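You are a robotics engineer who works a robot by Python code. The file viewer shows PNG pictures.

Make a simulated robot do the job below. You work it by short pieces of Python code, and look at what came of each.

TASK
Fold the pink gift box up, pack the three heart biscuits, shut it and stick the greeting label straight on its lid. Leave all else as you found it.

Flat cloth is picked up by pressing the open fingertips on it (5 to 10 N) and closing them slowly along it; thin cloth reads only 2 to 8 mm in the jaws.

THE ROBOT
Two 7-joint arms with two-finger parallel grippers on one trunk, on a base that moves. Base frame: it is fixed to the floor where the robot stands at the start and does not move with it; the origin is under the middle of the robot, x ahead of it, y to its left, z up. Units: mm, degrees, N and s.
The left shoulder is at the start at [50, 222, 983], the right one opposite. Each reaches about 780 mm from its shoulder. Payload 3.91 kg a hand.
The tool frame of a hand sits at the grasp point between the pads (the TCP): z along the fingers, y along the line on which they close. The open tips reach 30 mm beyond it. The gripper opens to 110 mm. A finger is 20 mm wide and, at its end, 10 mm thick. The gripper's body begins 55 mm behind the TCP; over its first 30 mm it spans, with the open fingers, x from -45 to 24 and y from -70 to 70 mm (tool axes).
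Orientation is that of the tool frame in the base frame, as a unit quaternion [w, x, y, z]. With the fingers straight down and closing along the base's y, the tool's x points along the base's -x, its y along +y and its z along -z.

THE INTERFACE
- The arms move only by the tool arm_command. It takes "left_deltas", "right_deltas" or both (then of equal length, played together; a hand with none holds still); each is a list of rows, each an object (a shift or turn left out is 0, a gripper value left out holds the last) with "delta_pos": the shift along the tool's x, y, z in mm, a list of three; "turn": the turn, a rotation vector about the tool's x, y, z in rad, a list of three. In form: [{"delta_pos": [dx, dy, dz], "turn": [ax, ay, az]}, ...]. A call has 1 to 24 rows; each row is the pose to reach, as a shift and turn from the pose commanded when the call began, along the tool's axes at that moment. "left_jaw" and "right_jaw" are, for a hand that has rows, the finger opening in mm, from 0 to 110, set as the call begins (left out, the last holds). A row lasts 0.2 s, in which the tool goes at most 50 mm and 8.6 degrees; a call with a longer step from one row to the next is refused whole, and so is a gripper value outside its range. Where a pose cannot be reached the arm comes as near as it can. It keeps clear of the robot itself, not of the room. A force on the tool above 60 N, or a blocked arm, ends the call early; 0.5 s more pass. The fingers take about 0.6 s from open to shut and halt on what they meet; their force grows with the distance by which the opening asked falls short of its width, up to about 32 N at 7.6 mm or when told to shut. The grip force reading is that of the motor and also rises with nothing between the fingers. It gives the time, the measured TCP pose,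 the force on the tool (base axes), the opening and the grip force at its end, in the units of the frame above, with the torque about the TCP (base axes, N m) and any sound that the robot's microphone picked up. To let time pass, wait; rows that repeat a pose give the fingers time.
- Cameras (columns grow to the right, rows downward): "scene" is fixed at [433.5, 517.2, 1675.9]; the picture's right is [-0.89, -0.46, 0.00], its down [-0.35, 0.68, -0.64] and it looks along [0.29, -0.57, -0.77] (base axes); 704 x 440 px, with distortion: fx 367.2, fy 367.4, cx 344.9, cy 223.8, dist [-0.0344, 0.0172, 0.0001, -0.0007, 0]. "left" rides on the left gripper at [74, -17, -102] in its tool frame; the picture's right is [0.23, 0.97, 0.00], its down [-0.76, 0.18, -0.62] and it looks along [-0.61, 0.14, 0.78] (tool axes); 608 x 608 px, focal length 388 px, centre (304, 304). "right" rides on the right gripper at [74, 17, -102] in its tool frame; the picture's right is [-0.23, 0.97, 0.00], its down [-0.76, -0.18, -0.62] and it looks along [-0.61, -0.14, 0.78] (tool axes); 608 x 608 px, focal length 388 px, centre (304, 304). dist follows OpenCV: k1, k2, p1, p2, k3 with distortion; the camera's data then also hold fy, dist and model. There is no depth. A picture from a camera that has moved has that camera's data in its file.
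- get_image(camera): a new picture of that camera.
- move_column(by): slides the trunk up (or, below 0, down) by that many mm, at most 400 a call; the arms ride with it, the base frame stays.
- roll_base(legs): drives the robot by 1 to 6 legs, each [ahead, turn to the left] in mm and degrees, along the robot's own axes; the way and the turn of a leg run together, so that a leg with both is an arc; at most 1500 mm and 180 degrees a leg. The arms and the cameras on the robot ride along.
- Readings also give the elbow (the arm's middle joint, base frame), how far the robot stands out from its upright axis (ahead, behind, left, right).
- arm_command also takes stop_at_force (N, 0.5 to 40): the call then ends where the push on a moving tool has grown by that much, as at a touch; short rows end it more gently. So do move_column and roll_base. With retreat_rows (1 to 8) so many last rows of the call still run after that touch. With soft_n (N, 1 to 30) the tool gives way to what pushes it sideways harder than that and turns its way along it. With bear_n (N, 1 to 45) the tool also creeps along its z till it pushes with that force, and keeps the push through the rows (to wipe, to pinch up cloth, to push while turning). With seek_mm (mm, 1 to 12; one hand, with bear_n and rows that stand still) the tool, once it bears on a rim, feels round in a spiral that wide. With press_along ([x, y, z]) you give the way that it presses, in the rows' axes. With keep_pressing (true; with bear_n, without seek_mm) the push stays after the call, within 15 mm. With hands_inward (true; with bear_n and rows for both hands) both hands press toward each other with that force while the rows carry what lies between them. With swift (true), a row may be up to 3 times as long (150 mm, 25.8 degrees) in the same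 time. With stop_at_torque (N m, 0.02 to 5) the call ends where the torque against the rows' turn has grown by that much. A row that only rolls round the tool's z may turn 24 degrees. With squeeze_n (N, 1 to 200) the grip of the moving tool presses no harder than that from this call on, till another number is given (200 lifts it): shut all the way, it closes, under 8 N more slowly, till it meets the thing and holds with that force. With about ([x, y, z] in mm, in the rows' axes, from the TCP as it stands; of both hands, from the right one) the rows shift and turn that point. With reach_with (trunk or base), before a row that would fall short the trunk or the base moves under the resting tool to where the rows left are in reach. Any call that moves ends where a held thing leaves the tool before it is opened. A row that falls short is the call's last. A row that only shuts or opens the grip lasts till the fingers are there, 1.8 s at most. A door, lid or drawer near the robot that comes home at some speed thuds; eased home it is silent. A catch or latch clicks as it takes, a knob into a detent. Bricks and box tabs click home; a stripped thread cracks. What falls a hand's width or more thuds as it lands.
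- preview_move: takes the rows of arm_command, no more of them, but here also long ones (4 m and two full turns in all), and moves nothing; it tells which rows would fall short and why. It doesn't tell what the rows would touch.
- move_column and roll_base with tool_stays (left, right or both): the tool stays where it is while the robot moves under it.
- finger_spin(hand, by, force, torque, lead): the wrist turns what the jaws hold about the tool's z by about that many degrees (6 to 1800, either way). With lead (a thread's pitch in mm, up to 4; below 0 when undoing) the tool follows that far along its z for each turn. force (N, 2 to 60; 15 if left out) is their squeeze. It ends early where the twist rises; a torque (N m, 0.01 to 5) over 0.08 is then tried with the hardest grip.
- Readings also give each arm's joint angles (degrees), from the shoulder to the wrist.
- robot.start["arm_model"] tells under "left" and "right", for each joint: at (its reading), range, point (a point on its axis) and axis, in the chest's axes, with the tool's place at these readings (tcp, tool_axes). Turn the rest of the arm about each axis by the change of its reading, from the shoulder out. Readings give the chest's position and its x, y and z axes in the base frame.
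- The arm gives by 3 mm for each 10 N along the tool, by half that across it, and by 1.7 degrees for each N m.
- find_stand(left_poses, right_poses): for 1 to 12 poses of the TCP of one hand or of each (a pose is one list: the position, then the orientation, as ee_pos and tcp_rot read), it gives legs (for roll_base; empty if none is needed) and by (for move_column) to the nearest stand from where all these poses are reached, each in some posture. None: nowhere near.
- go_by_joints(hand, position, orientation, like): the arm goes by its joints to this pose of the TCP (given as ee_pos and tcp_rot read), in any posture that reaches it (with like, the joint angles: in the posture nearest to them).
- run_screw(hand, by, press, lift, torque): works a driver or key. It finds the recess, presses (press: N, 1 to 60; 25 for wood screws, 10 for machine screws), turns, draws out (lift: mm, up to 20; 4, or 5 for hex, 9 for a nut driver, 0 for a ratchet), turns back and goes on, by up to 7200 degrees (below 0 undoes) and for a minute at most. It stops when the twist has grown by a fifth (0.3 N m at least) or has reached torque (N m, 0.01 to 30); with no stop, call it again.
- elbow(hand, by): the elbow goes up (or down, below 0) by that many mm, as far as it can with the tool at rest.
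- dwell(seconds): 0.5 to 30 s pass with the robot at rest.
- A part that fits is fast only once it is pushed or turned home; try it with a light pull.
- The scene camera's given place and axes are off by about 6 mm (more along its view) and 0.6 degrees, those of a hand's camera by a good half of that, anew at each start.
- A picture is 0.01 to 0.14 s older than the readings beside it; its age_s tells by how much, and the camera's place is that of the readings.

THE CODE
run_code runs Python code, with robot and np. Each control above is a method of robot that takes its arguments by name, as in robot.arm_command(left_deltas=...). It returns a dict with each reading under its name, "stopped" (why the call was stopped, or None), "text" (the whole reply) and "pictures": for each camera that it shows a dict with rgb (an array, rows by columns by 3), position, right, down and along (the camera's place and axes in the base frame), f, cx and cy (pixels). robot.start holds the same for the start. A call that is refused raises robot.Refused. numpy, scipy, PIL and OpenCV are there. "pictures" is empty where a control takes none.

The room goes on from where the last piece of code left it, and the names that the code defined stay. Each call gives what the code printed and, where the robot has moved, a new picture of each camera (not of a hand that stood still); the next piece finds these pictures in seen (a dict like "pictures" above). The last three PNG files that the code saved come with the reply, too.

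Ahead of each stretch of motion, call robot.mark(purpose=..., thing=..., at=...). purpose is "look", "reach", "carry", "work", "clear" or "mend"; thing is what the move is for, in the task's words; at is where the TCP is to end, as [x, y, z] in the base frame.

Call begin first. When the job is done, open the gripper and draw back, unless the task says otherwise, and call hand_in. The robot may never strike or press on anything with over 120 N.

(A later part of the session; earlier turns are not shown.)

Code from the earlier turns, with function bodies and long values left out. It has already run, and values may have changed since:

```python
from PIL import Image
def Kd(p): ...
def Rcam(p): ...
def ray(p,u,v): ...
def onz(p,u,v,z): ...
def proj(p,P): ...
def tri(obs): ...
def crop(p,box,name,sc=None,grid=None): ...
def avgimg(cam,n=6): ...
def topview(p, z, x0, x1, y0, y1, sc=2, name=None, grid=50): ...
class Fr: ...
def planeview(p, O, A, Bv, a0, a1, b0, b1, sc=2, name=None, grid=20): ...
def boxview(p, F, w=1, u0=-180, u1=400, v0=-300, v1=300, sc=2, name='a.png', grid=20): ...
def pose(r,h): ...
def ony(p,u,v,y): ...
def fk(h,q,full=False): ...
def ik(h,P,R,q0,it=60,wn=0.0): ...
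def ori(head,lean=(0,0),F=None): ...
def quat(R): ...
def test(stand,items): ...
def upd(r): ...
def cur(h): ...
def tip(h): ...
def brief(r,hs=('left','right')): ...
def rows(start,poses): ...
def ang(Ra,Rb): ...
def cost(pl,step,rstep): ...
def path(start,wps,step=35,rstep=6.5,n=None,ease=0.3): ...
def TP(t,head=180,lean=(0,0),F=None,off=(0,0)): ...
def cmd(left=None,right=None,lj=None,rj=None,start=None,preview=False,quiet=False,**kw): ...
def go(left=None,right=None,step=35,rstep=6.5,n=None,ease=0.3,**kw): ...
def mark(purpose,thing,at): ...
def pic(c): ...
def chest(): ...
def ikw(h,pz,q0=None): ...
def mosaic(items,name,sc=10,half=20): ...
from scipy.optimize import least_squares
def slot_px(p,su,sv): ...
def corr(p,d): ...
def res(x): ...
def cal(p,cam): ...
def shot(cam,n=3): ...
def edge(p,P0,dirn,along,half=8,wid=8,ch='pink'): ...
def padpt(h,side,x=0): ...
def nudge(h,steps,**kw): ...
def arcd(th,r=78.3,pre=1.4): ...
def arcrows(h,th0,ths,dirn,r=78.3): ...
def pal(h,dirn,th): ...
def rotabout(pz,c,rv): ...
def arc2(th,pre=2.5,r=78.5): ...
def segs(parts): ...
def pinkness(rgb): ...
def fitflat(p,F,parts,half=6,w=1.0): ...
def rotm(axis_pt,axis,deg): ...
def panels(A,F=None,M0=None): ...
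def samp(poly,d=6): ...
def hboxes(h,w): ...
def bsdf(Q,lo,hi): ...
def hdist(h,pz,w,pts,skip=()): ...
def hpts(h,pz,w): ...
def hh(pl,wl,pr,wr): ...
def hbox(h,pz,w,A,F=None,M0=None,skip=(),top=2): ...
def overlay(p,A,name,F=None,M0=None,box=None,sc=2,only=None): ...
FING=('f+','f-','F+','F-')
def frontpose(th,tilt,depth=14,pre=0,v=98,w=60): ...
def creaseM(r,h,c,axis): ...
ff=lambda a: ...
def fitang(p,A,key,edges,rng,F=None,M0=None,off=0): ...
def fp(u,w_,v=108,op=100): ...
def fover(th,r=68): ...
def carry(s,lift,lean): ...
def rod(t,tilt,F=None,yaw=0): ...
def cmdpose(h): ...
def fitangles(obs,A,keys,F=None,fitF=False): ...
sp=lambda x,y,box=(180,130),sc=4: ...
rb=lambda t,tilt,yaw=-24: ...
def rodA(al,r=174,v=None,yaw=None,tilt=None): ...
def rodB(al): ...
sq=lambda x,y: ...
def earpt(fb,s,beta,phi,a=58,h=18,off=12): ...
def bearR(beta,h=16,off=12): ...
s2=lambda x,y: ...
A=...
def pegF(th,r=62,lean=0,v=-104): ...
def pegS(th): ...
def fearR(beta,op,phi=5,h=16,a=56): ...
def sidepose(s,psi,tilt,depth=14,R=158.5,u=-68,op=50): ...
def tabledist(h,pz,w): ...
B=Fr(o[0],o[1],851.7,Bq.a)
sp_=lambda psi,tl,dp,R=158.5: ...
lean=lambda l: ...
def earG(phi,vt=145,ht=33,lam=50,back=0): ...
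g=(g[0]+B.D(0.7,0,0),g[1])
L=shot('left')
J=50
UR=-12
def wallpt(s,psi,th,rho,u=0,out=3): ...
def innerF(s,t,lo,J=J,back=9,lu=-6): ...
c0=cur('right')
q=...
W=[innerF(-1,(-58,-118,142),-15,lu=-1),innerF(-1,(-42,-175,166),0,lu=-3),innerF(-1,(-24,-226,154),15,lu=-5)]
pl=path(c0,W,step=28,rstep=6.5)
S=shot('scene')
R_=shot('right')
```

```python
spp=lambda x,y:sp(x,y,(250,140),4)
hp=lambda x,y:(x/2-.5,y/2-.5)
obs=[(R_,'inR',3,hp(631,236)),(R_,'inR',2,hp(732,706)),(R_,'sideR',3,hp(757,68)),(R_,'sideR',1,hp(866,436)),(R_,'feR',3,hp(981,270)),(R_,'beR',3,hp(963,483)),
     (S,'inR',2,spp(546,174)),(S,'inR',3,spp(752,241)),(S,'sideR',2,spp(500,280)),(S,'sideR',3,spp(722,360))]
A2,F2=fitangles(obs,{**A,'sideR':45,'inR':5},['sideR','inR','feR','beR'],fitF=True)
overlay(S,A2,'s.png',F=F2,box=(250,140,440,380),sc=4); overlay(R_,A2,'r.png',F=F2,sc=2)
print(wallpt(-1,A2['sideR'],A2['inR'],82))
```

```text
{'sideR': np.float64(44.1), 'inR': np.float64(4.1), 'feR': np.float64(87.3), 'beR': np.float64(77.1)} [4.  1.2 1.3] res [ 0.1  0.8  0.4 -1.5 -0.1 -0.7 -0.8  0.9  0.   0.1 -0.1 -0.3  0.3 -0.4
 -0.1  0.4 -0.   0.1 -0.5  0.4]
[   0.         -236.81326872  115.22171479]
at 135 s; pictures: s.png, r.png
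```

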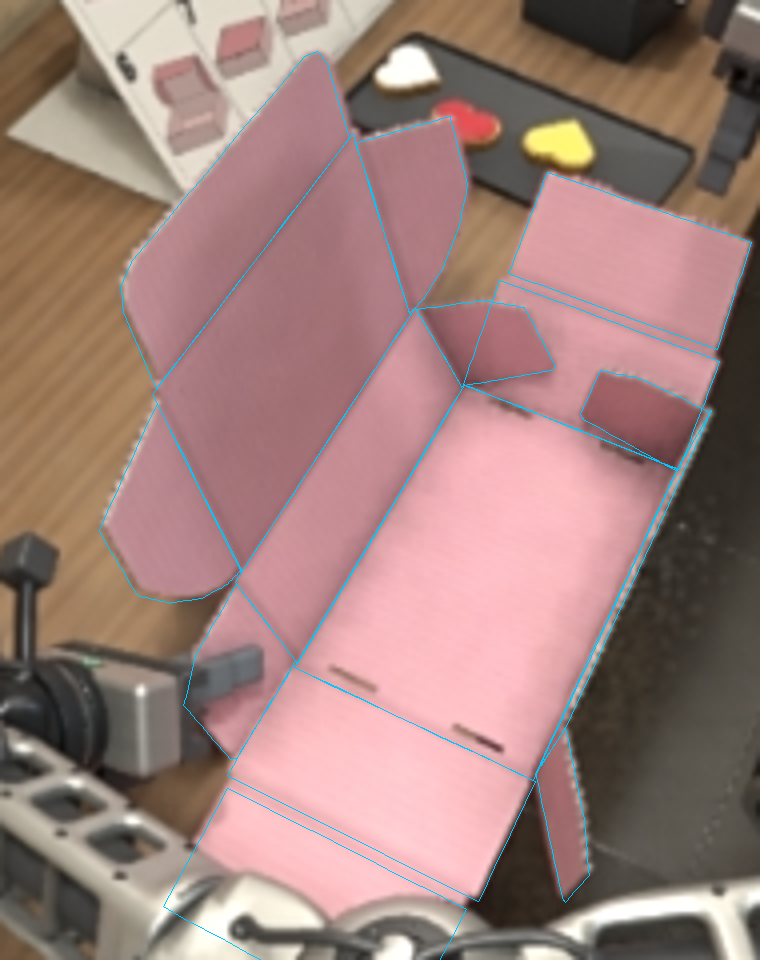

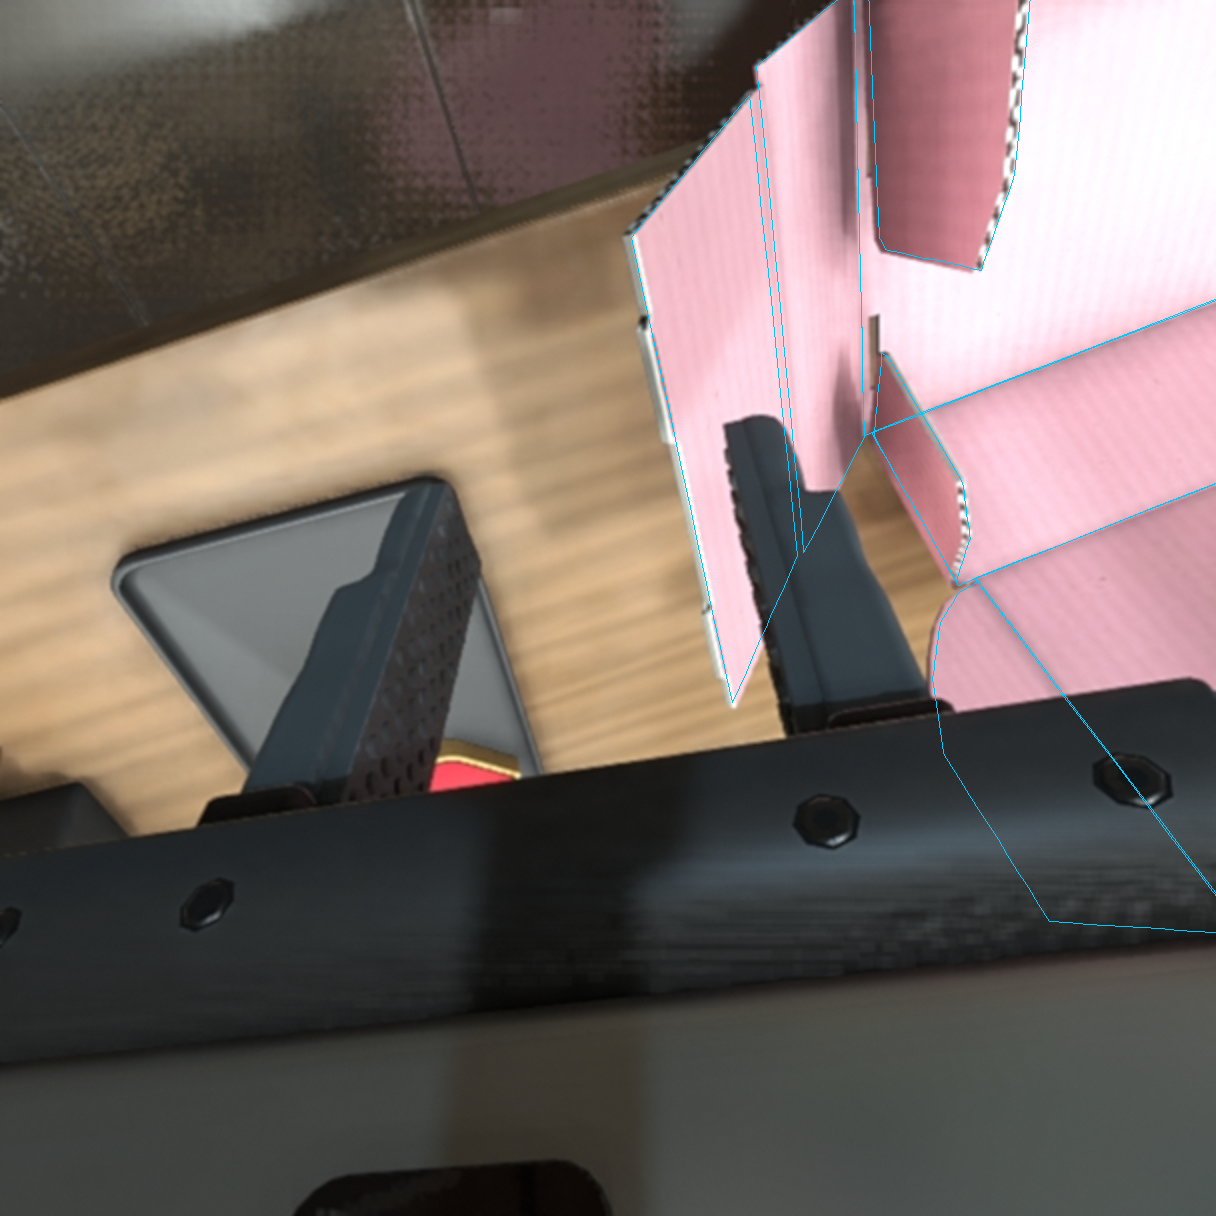

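```python
B=F2; A=A2
def rollpose(s,psi,th,rho,lo,u=None,back=9,J=J,lu=-6):
    u=UR if u is None else u
    t=wallpt(s,psi,th,rho,u); ex=max(0,(90-psi-th)-lo); a=np.radians(psi+th)
    t=t+(82-rho)*np.sin(np.radians(ex))*np.array([0,s*np.sin(a),-np.cos(a)])
    return innerF(s,t,lo,J,back,lu)
UR=-14
W=[innerF(-1,(-20,-252,126),21),innerF(-1,(UR,-246,101),25),rollpose(-1,45,4,62,26),rollpose(-1,55,5,63,26),rollpose(-1,66,6,64,24),rollpose(-1,78,8,65,20),rollpose(-1,89,12,65,16),rollpose(-1,90,25,64,13),rollpose(-1,90,38,61,10)]
pl=path(cur('right'),W,step=16,rstep=6.5,ease=0.15)
print(len(pl)); q=None
for pz in pl:
    q,e1,e2=ikw('right',pz,q)
    print(B.inv(pz[0]+pz[1]@np.array([0,J/2+9,30])).round(0),B.inv(pz[0]+pz[1]@np.array([0,-J/2,30])).round(0),hbox('right',pz,J,A,top=1),'|',hbox('right',pz,J,{**A,'back':83,'sideR':90,'inR':38},skip=FING,top=2),hh(cur('left'),3,pz,J)[0],q.round(0),round(e1,1))
cmd(right=pl,preview=True);
```

```text
17
[ -34. -237.  150.] [ -35. -294.  134.] inR/f+:33.0 | dustR/body:83.4 lid/body:134.1 406.2 [ 105.   71.  -88.  122.  -71.   85. -126.] 0.0
[ -28. -246.  142.] [ -28. -302.  124.] inR/f+:28.1 | dustR/body:84.7 lid/body:140.8 410.6 [  99.   73.  -84.  121.  -72.   84. -130.] 0.0
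[ -23. -251.  133.] [ -22. -307.  113.] inR/f+:23.0 | dustR/body:85.3 lid/body:145.7 412.0 [  94.   74.  -80.  120.  -73.   83. -133.] 0.0
[ -19. -252.  123.] [ -18. -307.  101.] inR/f+:17.4 | dustR/body:83.6 lid/body:148.0 409.3 [  88.   75.  -77.  119.  -74.   81. -135.] 0.0
[ -15. -249.  107.] [ -14. -303.   83.] inR/f+:15.6 | dustR/body:80.1 lid/body:147.9 402.7 [  81.   75.  -73.  119.  -75.   78. -137.] 0.0
[ -14. -241.  100.] [ -13. -295.   74.] inR/f+:11.8 | dustR/body:74.9 lid/body:143.3 394.1 [  76.   74.  -69.  119.  -76.   76. -137.] 0.0
[ -14. -223.   99.] [ -13. -276.   73.] inR/f+:-3.8 | dustR/body:59.0 lid/body:127.8 376.8 [  74.   72.  -68.  120.  -77.   75. -134.] 0.0
[ -14. -211.  111.] [ -13. -264.   85.] inR/f+:5.8 | dustR/body:48.9 lid/body:115.7 367.1 [  77.   70.  -68.  120.  -77.   77. -131.] 0.0
[ -14. -197.  123.] [ -13. -251.   97.] inR/f-:22.3 | dustR/body:42.3 lid/body:102.4 356.9 [  81.   67.  -70.  121.  -77.   78. -127.] 0.0
[ -14. -183.  131.] [ -13. -237.  107.] inR/f-:5.5 | dustR/body:39.9 lid/body:87.9 345.6 [  86.   64.  -73.  121.  -77.   78. -123.] 0.0
[ -14. -168.  137.] [ -13. -223.  114.] inR/f-:-1.4 | dustR/body:39.1 lid/body:74.0 333.9 [  91.   61.  -78.  121.  -77.   78. -120.] 0.0
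[ -14. -154.  142.] [ -13. -209.  121.] inR/f-:12.8 | dustR/body:37.8 lid/body:62.1 322.1 [  96.   58.  -81.  121.  -77.   79. -116.] 0.0
[ -14. -139.  144.] [ -13. -195.  125.] inR/f-:25.6 | dustR/body:35.5 tuck/body:52.6 309.9 [  99.   54.  -85.  120.  -77.   79. -113.] 0.0
[ -14. -125.  145.] [ -13. -182.  127.] inR/f-:37.5 | dustR/body:33.3 tuck/body:46.5 297.9 [ 102.   50.  -87.  119.  -77.   79. -110.] 0.0
[ -14. -112.  144.] [ -13. -169.  128.] inR/f-:47.6 | dustR/body:30.7 tuck/body:43.8 286.0 [ 104.   46.  -89.  119.  -77.   79. -107.] 0.0
[ -14. -100.  140.] [ -13. -158.  126.] inR/f-:55.1 | dustR/body:27.4 tuck/blk:37.6 273.9 [ 106.   43.  -91.  117.  -77.   79. -105.] 0.0
[-14. -90. 131.] [ -13. -148.  121.] feR/f-:51.2 | dustR/body:23.6 tuck/blk:28.8 262.2 [ 107.   39.  -94.  116.  -78.   79. -102.] 0.0
every row is in reach
at 135 s; pictures: scene
```

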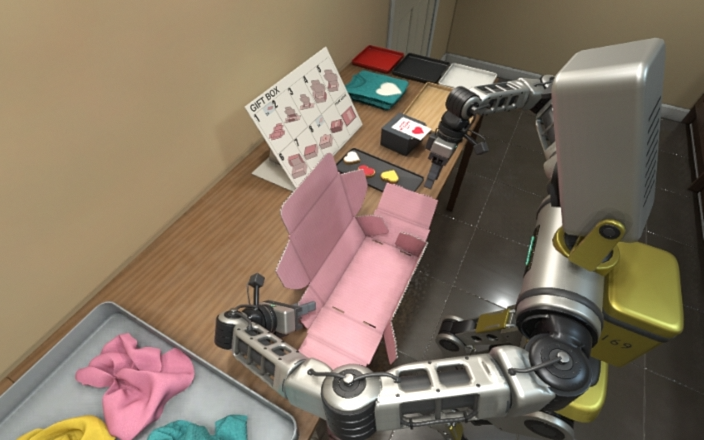

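```python
mark('work','right side wall of the pink gift box: up and over',W[-1])
r=cmd(right=pl)
S=shot('scene'); R_=shot('right'); L=shot('left')
A.update(sideR=90,inR=38,beR=90,feR=90)
overlay(S,A,'s.png',box=(250,140,440,380),sc=4); overlay(R_,A,'r.png',sc=2)
```

```text
t=139.0 stopped=None
  left: tipB=[ 98.  143.2  28.3] zB=[-0.334 -0.761 -0.556] head=-60.8 F_B=[-0.5  0.9  4.1] T_B=[-0.09  0.08 -0.04] w=2.3 g=32.0 q=[86, 37, -110, 49, -23, 90, -76]
  right: tipB=[  -9.6 -124.4  123.9] zB=[ 0.103  0.177 -0.979] head=179.4 F_B=[ 0.2 -1.1  3.1] T_B=[0.09 0.05 0.  ] w=50.2 g=0.0 q=[113, 38, -100, 115, -76, 75, -105]
  > right joints allow a turn about the tool's z of: [300.0, -70.0]
at 139 s; pictures: scene, right, s.png, r.png
```

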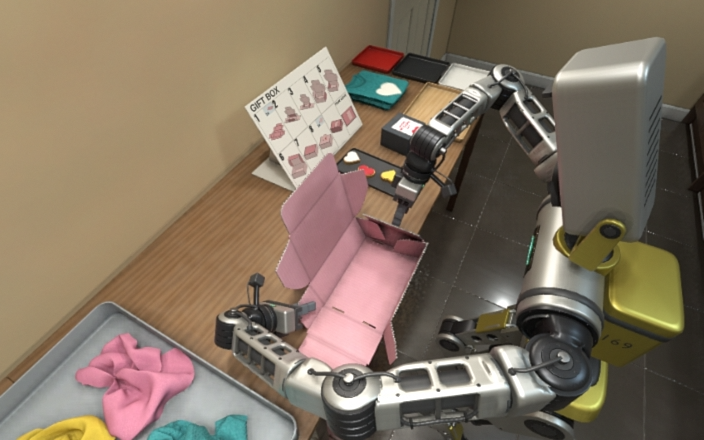

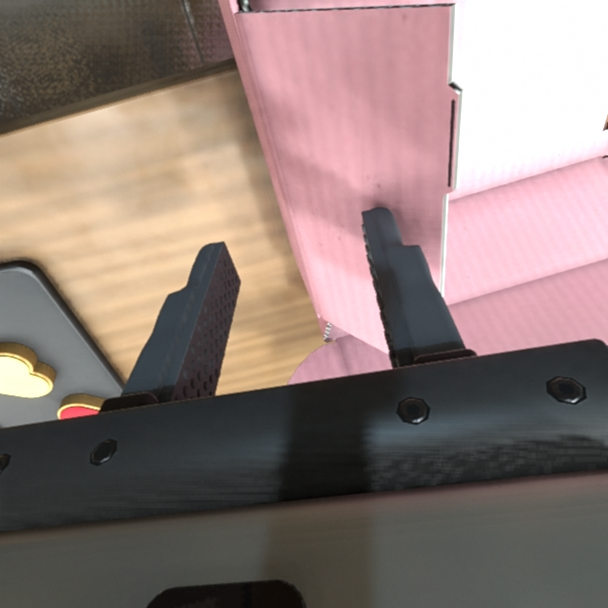

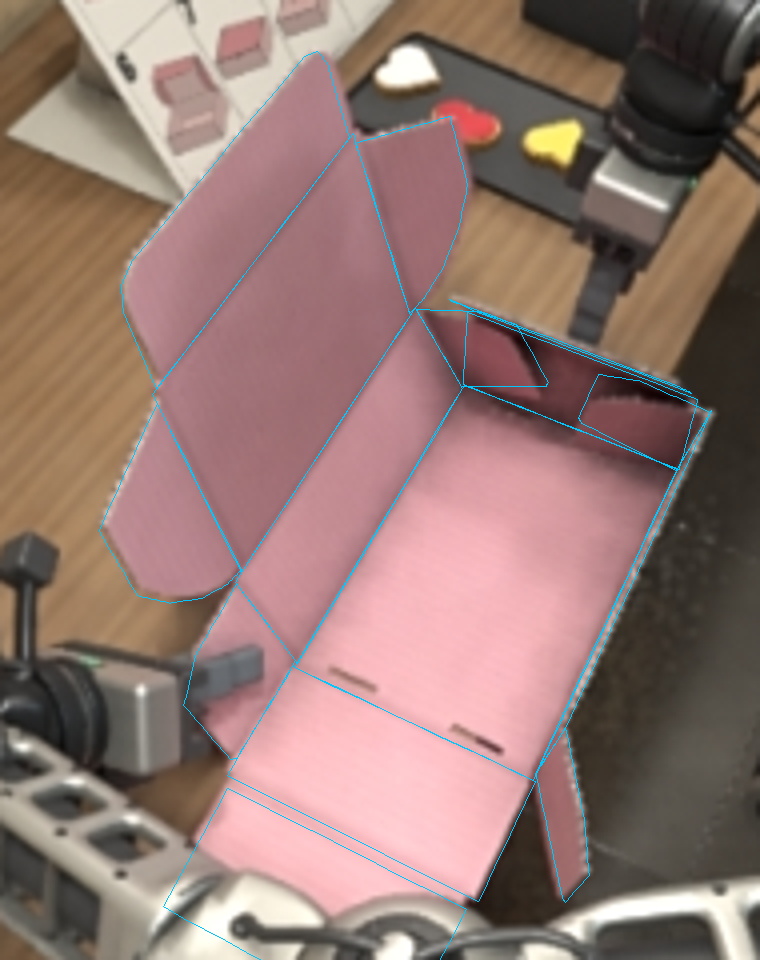

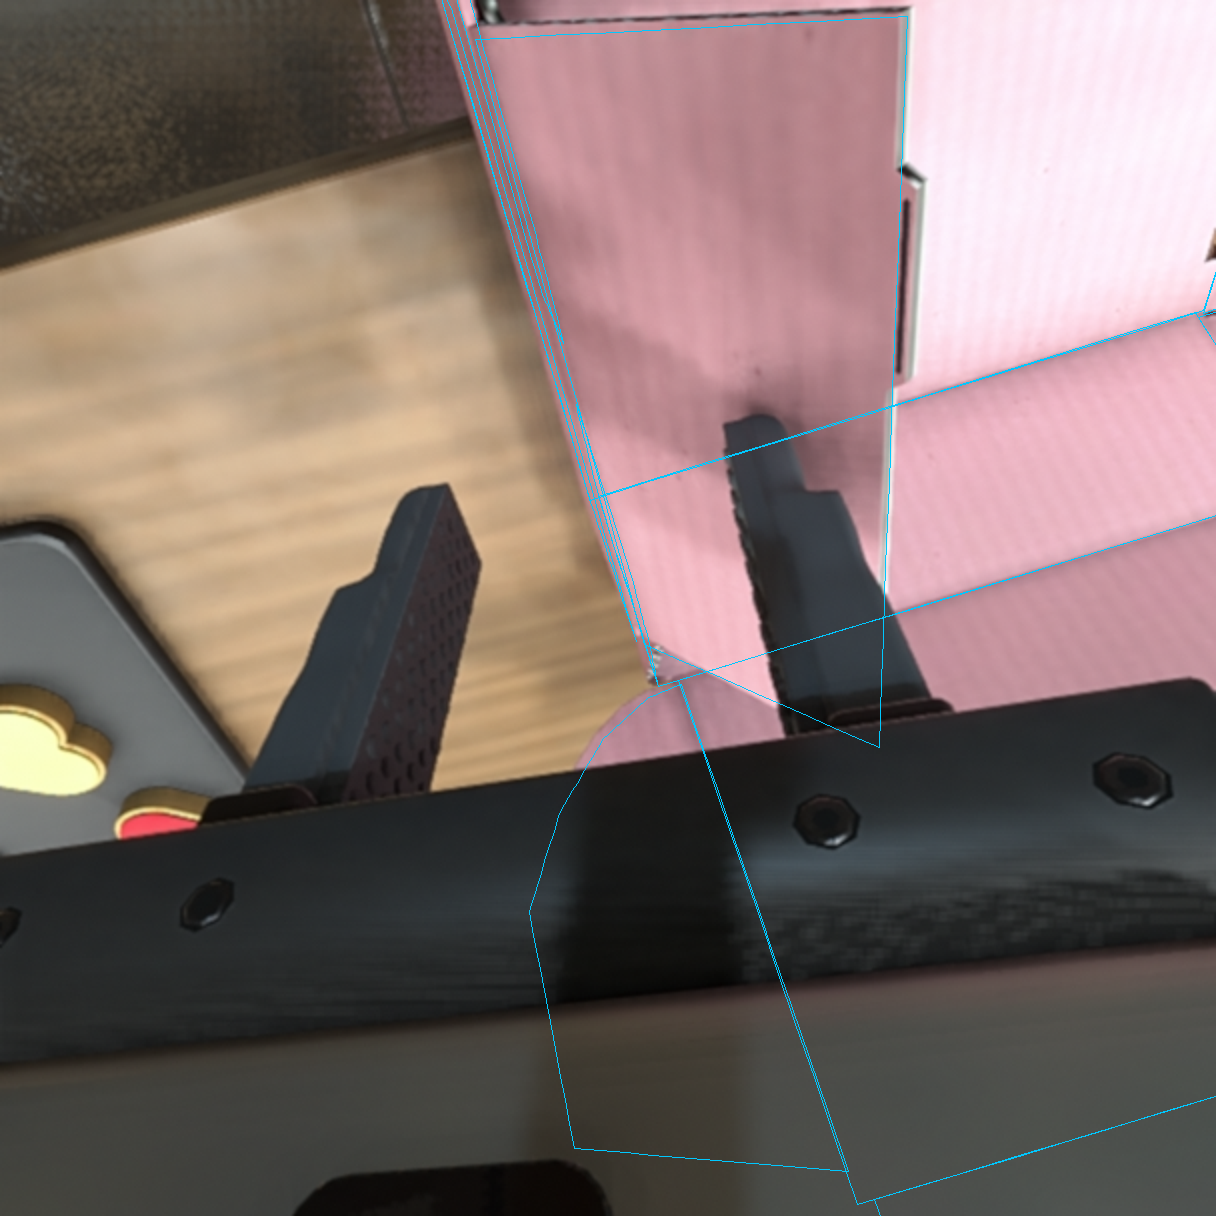

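```python
S=shot('scene',6)
p=dict(S); p['rgb']=(255*(np.clip(S['rgb']/255.,0,1)**0.7)).astype(np.uint8)
crop(p,(345,200,440,275),'s.png',12)
overlay(p,{**A,'feR':103,'beR':100},'s2.png',box=(345,200,440,275),sc=12,only=['feR','beR','front','back'])
Image.fromarray(L['rgb'].astype(np.uint8)).resize((912,912)).save('l.png')
```

```text
at 139 s; pictures: s.png, s2.png, l.png
```

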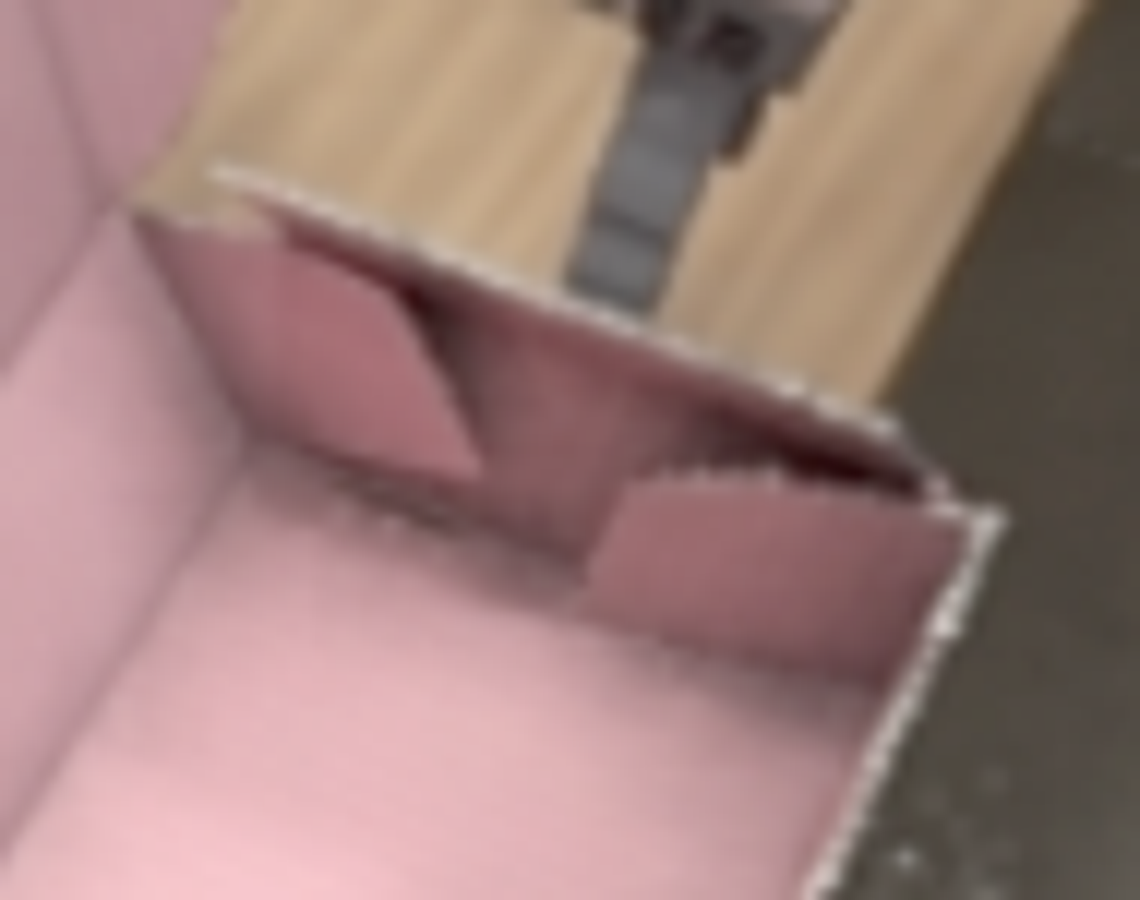

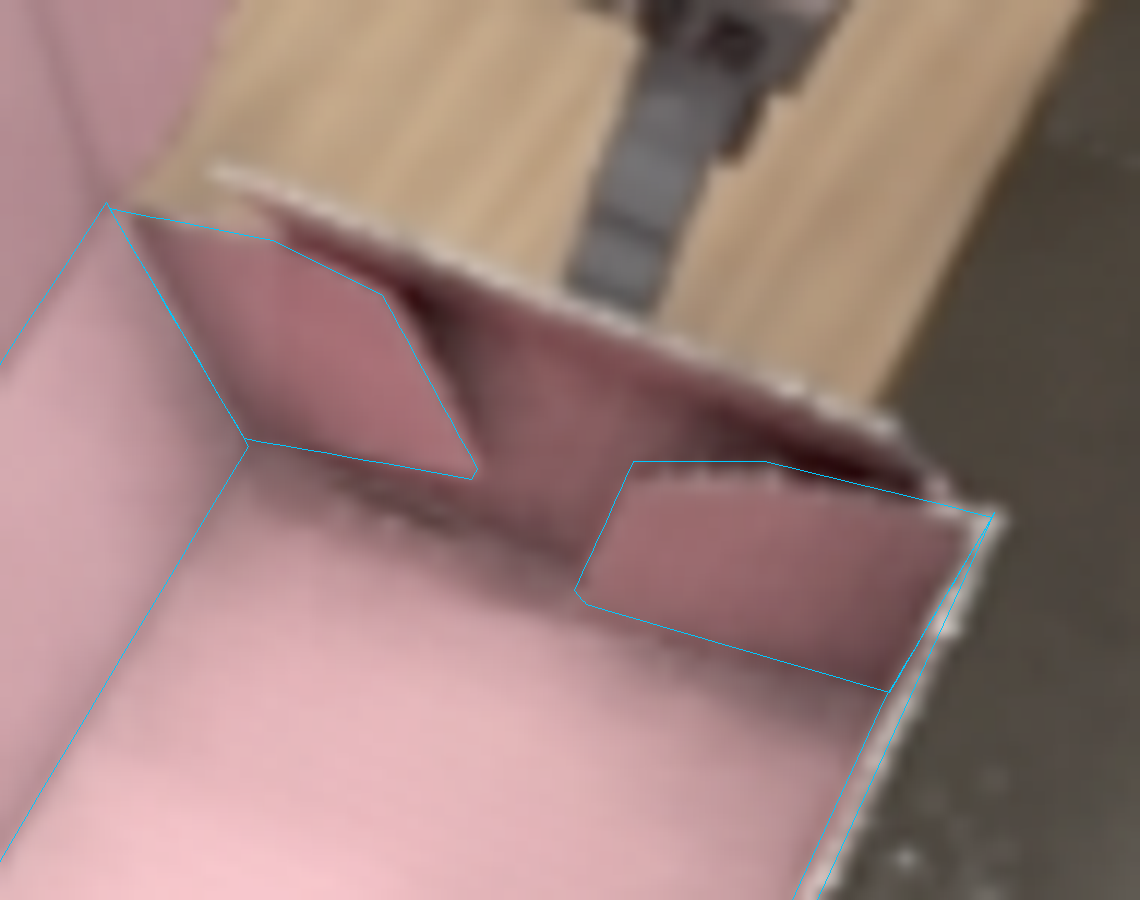

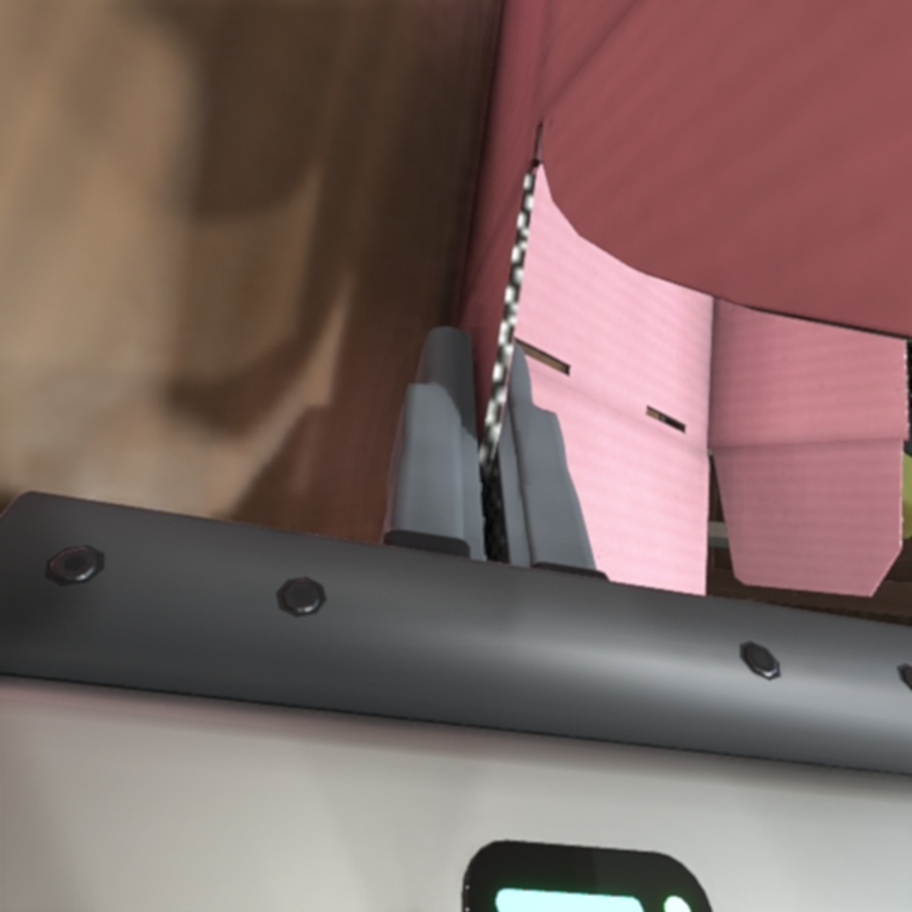

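```python
cB=B.P(79.5,0,1.5); l0=cur('left'); LG=l0
n=7
tt=np.arange(1,n+1)/n; te=tt-0.3*np.sin(2*np.pi*tt)/(2*np.pi)
pl=[rotabout(l0,cB,B.D(0,-23*t,0)) for t in te]
pr=path(cur('right'),[rollpose(-1,90,52,58.5,8)],n=n)
A3={**A,'back':83,'lid':17}
for th,rho,lo,bk in ((52,58.5,8,9),(70,54,5,8),(90,50,2,5),(110,48,0,0.5),(140,62,0,0.5)):
    pz=rollpose(-1,90,th,rho,lo,back=bk); print(th,hbox('right',pz,J,{**A3,'inR':th},skip=FING,top=3),B.inv(pz[0]+pz[1]@np.array([0,-J/2,30])).round(1))
mark('work','back wall of the pink gift box: upright',pl[-1])
r=cmd(left=pl,right=pr)
S=shot('scene'); R_=shot('right'); L=shot('left')
A.update(back=83,lid=17,inR=52,beR=100,feR=103)
overlay(S,A,'s.png',box=(250,120,440,360),sc=4); overlay(R_,A,'r.png',sc=2); overlay(L,A,'l.png',sc=2)
```

```text
52 dustR/body:16.1 tuck/blk:16.7 lid/blk:24.5 [ -13.6 -140.   112.1]
70 dustR/blk:16.7 tuck/blk:17.3 lid/blk:22.9 [ -13.7 -134.    99.4]
90 dustR/blk:13.8 tuck/blk:20.6 lid/blk:24.6 [ -13.9 -130.4   85.8]
110 dustR/blk:17.6 tuck/blk:23.7 lid/blk:26.2 [ -14.  -128.7   72.5]
140 dustR/blk:20.0 lid/blk:29.9 tuck/blk:30.4 [ -14.  -129.9   41.9]
t=140.8 stopped=None
  left: tipB=[ 85.6 140.9  34.4] zB=[-0.09  -0.762 -0.641] head=-83.5 F_B=[0.2 0.2 0.1] T_B=[-0.24  0.12  0.06] w=2.3 g=32.0 q=[92, 52, -110, 77, -31, 66, -85]
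  right: tipB=[ -11.8 -114.8  117. ] zB=[ 0.101  0.138 -0.985] head=179.8 F_B=[-1.4 -1.7  2.5] T_B=[0.05 0.05 0.05] w=49.9 g=0.0 q=[112, 35, -101, 115, -77, 75, -102]
  > left joints allow a turn about the tool's z of: [90.0, -270.0]
  > right joints allow a turn about the tool's z of: [300.0, -70.0]
at 141 s; pictures: scene, right, left, s.png, r.png, l.png
```

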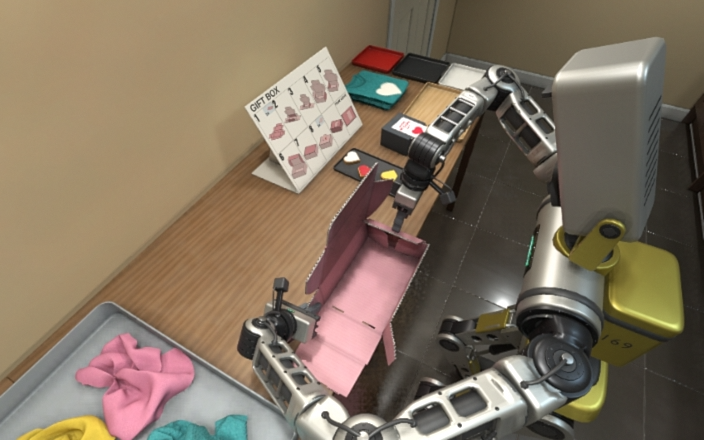

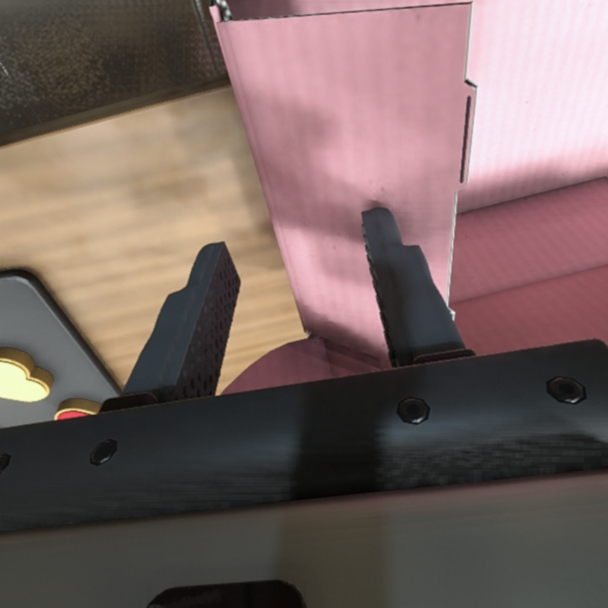

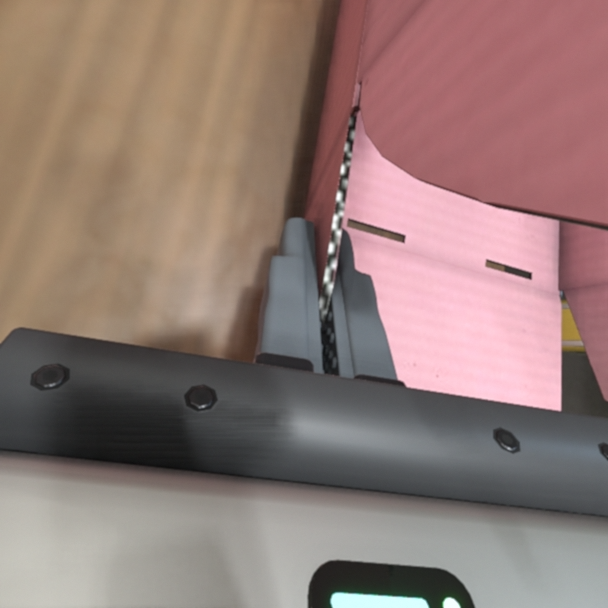

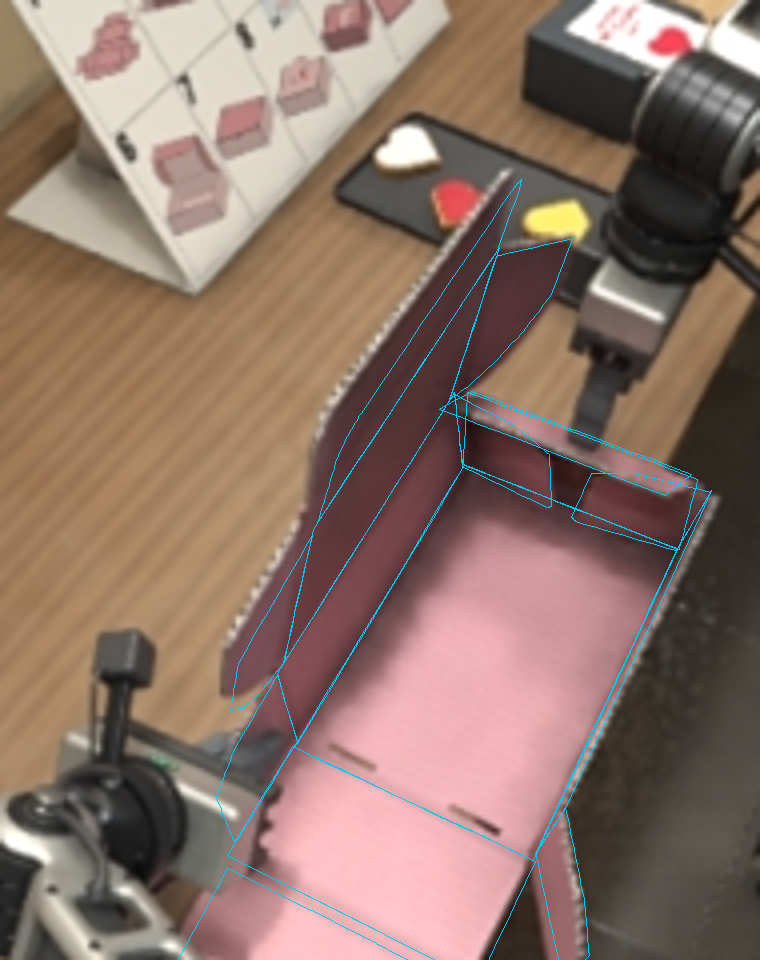

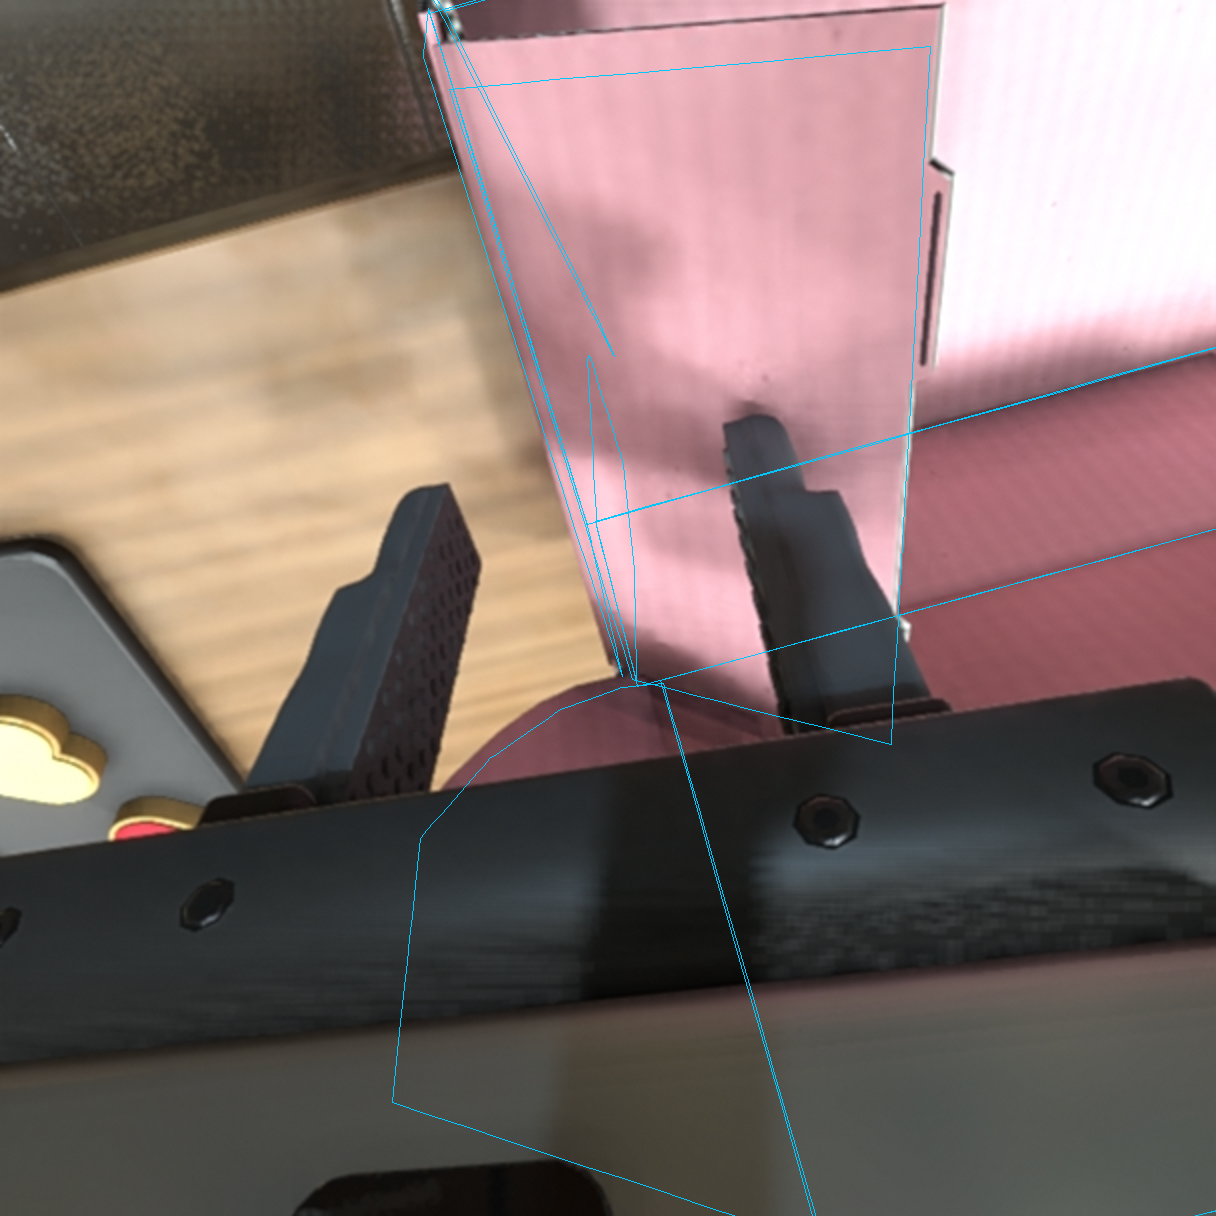

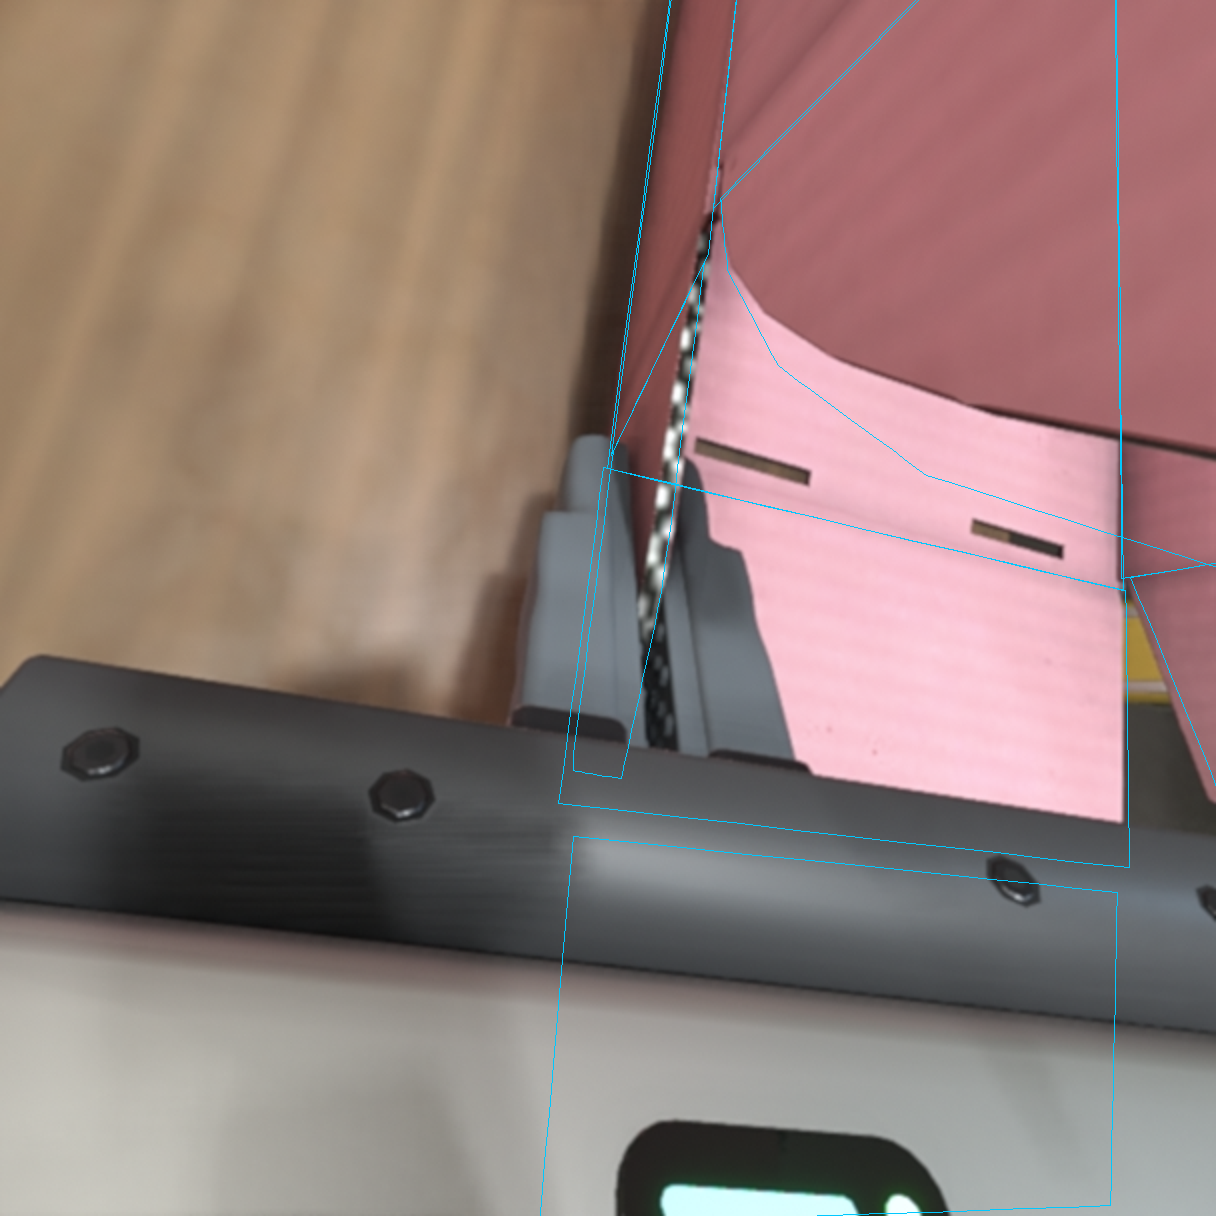

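```python
def fitwall(s,obs,psi,th,fixpsi=False):
    """obs: (picture, kind, u, uv); kind: rho on the inner wall's outer face, or ('o',h) on the outer wall's outer face, or ('b',v) on the base"""
    def mk(x):
        o=B.P(x[2],x[3],0); return Fr(o[0],o[1],B.o[2],B.a+x[4])
    def rs(x):
        F=mk(x); out=[]
        for p,k,u,uv in obs:
            if isinstance(k,tuple) and k[0]=='o':
                a=np.radians(x[0]); q=np.array([u,s*(123.5+k[1]*np.cos(a)+3*np.sin(a)),1.5+k[1]*np.sin(a)-3*np.cos(a)])
            elif isinstance(k,tuple): q=np.array([u,k[1],1.5])
            else: q=wallpt(s,x[0],x[1],k,u)
            out.append(proj(p,F.P(q))[0]-np.array(uv))
        return np.r_[np.concatenate(out),(x[0]-psi)*(10 if fixpsi else .5)]
    so=least_squares(rs,[psi,th,0.,0,0]); print(so.x.round(1),so.fun.round(1)); return mk(so.x),so.x
obs=[(R_,81.9,-73.5,hp(940,7)),(R_,6.7,-76.7,hp(442,45)),(R_,('o',78.5),-81,hp(419,14)),(R_,('o',78.5),81,hp(609,662)),(R_,81.9,-57,hp(930,163)),
     (L,('b',116.7),58,hp(697,444)),(L,('b',116.7),26,hp(810,478)),(L,('b',116.7),-26,hp(973,526)),(L,('b',116.7),-58,hp(1063,552))]
F3,x=fitwall(-1,obs,91,52)
print(F3.o,F3.a,B.inv(F3.P(0,-123.5,0)))
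```

```text
[92.2 46.1 -3.1 -2.1 -1.7] [ 3.6  0.8  0.2 -1.2 -4.6 -2.3 -1.8  4.   1.2  4.5  0.4  1.1  0.4  0.1
  1.5 -0.5  2.4 -0.6  0.6]
[593.76366431  42.55653039 851.7       ] -1.6412912402398276 [  -6.66050545 -125.51090297    0.        ]
at 141 s; pictures: none, as the robot has not moved
```

```python
B=F3; A.update(lid=14,back=83)
print(B.inv(cur('right')[0]+cur('right')[1]@np.array([0,J/2+9,30])))
UR=-9
W=[rollpose(-1,90,68,54.5,5.5,back=8,lu=-7),rollpose(-1,90,90,50.5,2,back=5,lu=-8),rollpose(-1,90,110,49,0,back=.5,lu=-8),rollpose(-1,90,125,54,0,back=.5,lu=-8),rollpose(-1,90,138,61.5,0,back=.5,lu=-8)]
pr=path(cur('right'),W,n=11,ease=0.2)
for pz in pr: print(B.inv(pz[0]+pz[1]@np.array([0,J/2,30])).round(1),B.inv(pz[0]+pz[1]@np.array([0,-J/2,30])).round(1),hbox('right',pz,J,{**A,'inR':120},skip=FING,top=3))
l0=cur('left'); pl=[(l0[0]+np.array([0,0,-2.0*min(1,(i+1)/2)]),l0[1]) for i in range(len(pr))]
```

```text
[ -6.82943965 -79.27677068 121.71117471]
[ -7.8 -87.1 115.6] [  -6.3 -136.7  109.5] dustR/body:14.3 tuck/blk:20.8 lid/blk:24.7
[ -8.7 -85.8 110.3] [  -7.9 -135.5  104.9] dustR/body:17.4 tuck/blk:23.7 lid/blk:26.3
[ -9.  -84.2 104.2] [  -8.7 -134.    99.6] dustR/blk:19.1 tuck/blk:26.3 lid/blk:28.2
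[ -9.1 -82.2  97.1] [  -8.9 -132.1   93.8] dustR/blk:17.7 tuck/blk:28.7 lid/blk:29.9
[ -9.  -80.2  89.1] [  -8.9 -130.2   87.1] dustR/blk:19.0 tuck/blk:31.1 lid/blk:31.7
[ -9.  -78.4  80.2] [  -8.9 -128.4   79.3] dustR/blk:21.8 tuck/blk:32.7 lid/blk:32.9
[ -9.  -77.7  71.2] [  -9.  -127.7   71.2] dustR/blk:24.1 lid/blk:34.0 tuck/blk:34.1
[ -9.  -77.6  63.2] [  -9.  -127.6   63.2] dustR/blk:24.9 lid/blk:35.0 tuck/blk:35.4
[ -9.  -77.6  56. ] [  -9.  -127.6   56. ] dustR/blk:25.7 lid/blk:35.9 tuck/blk:36.5
[ -9.  -78.1  49.6] [  -9.  -128.1   49.6] dustR/blk:26.2 lid/blk:36.6 tuck/blk:37.5
[ -9.  -78.8  43.7] [  -9.  -128.8   43.7] dustR/blk:26.6 lid/blk:37.4 tuck/blk:38.5
at 141 s; pictures: none, as the robot has not moved
```

```python
mark('work','right inner wall of the pink gift box: over the ears',pr[-1])
r=cmd(left=pl,right=pr)
S=shot('scene'); R_=shot('right')
A.update(inR=138,beR=97,feR=97)
overlay(S,A,'s.png',box=(320,170,450,300),sc=8,only=['inR','sideR','front','base']); overlay(R_,A,'r.png',sc=2,only=['inR','sideR','front','base'])
```

```text
t=143.3 stopped=None
  left: tipB=[ 85.1 143.4  32.3] zB=[-0.062 -0.765 -0.641] head=-82.0 F_B=[0.1 0.1 2.3] T_B=[-0.2   0.05 -0.03] w=2.3 g=31.5 q=[92, 53, -110, 77, -31, 66, -85]
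  right: tipB=[ -10.3 -103.8   44.1] zB=[ 0.142  0.    -0.99 ] head=-180.0 F_B=[-1.7  1.1  1.5] T_B=[0.06 0.03 0.04] w=50.2 g=0.6 q=[109, 26, -110, 116, -88, 73, -90]
  > left joints allow a turn about the tool's z of: [90.0, -270.0]
  > right joints allow a turn about the tool's z of: [260.0, -80.0]
at 143 s; pictures: scene, right, s.png, r.png
```

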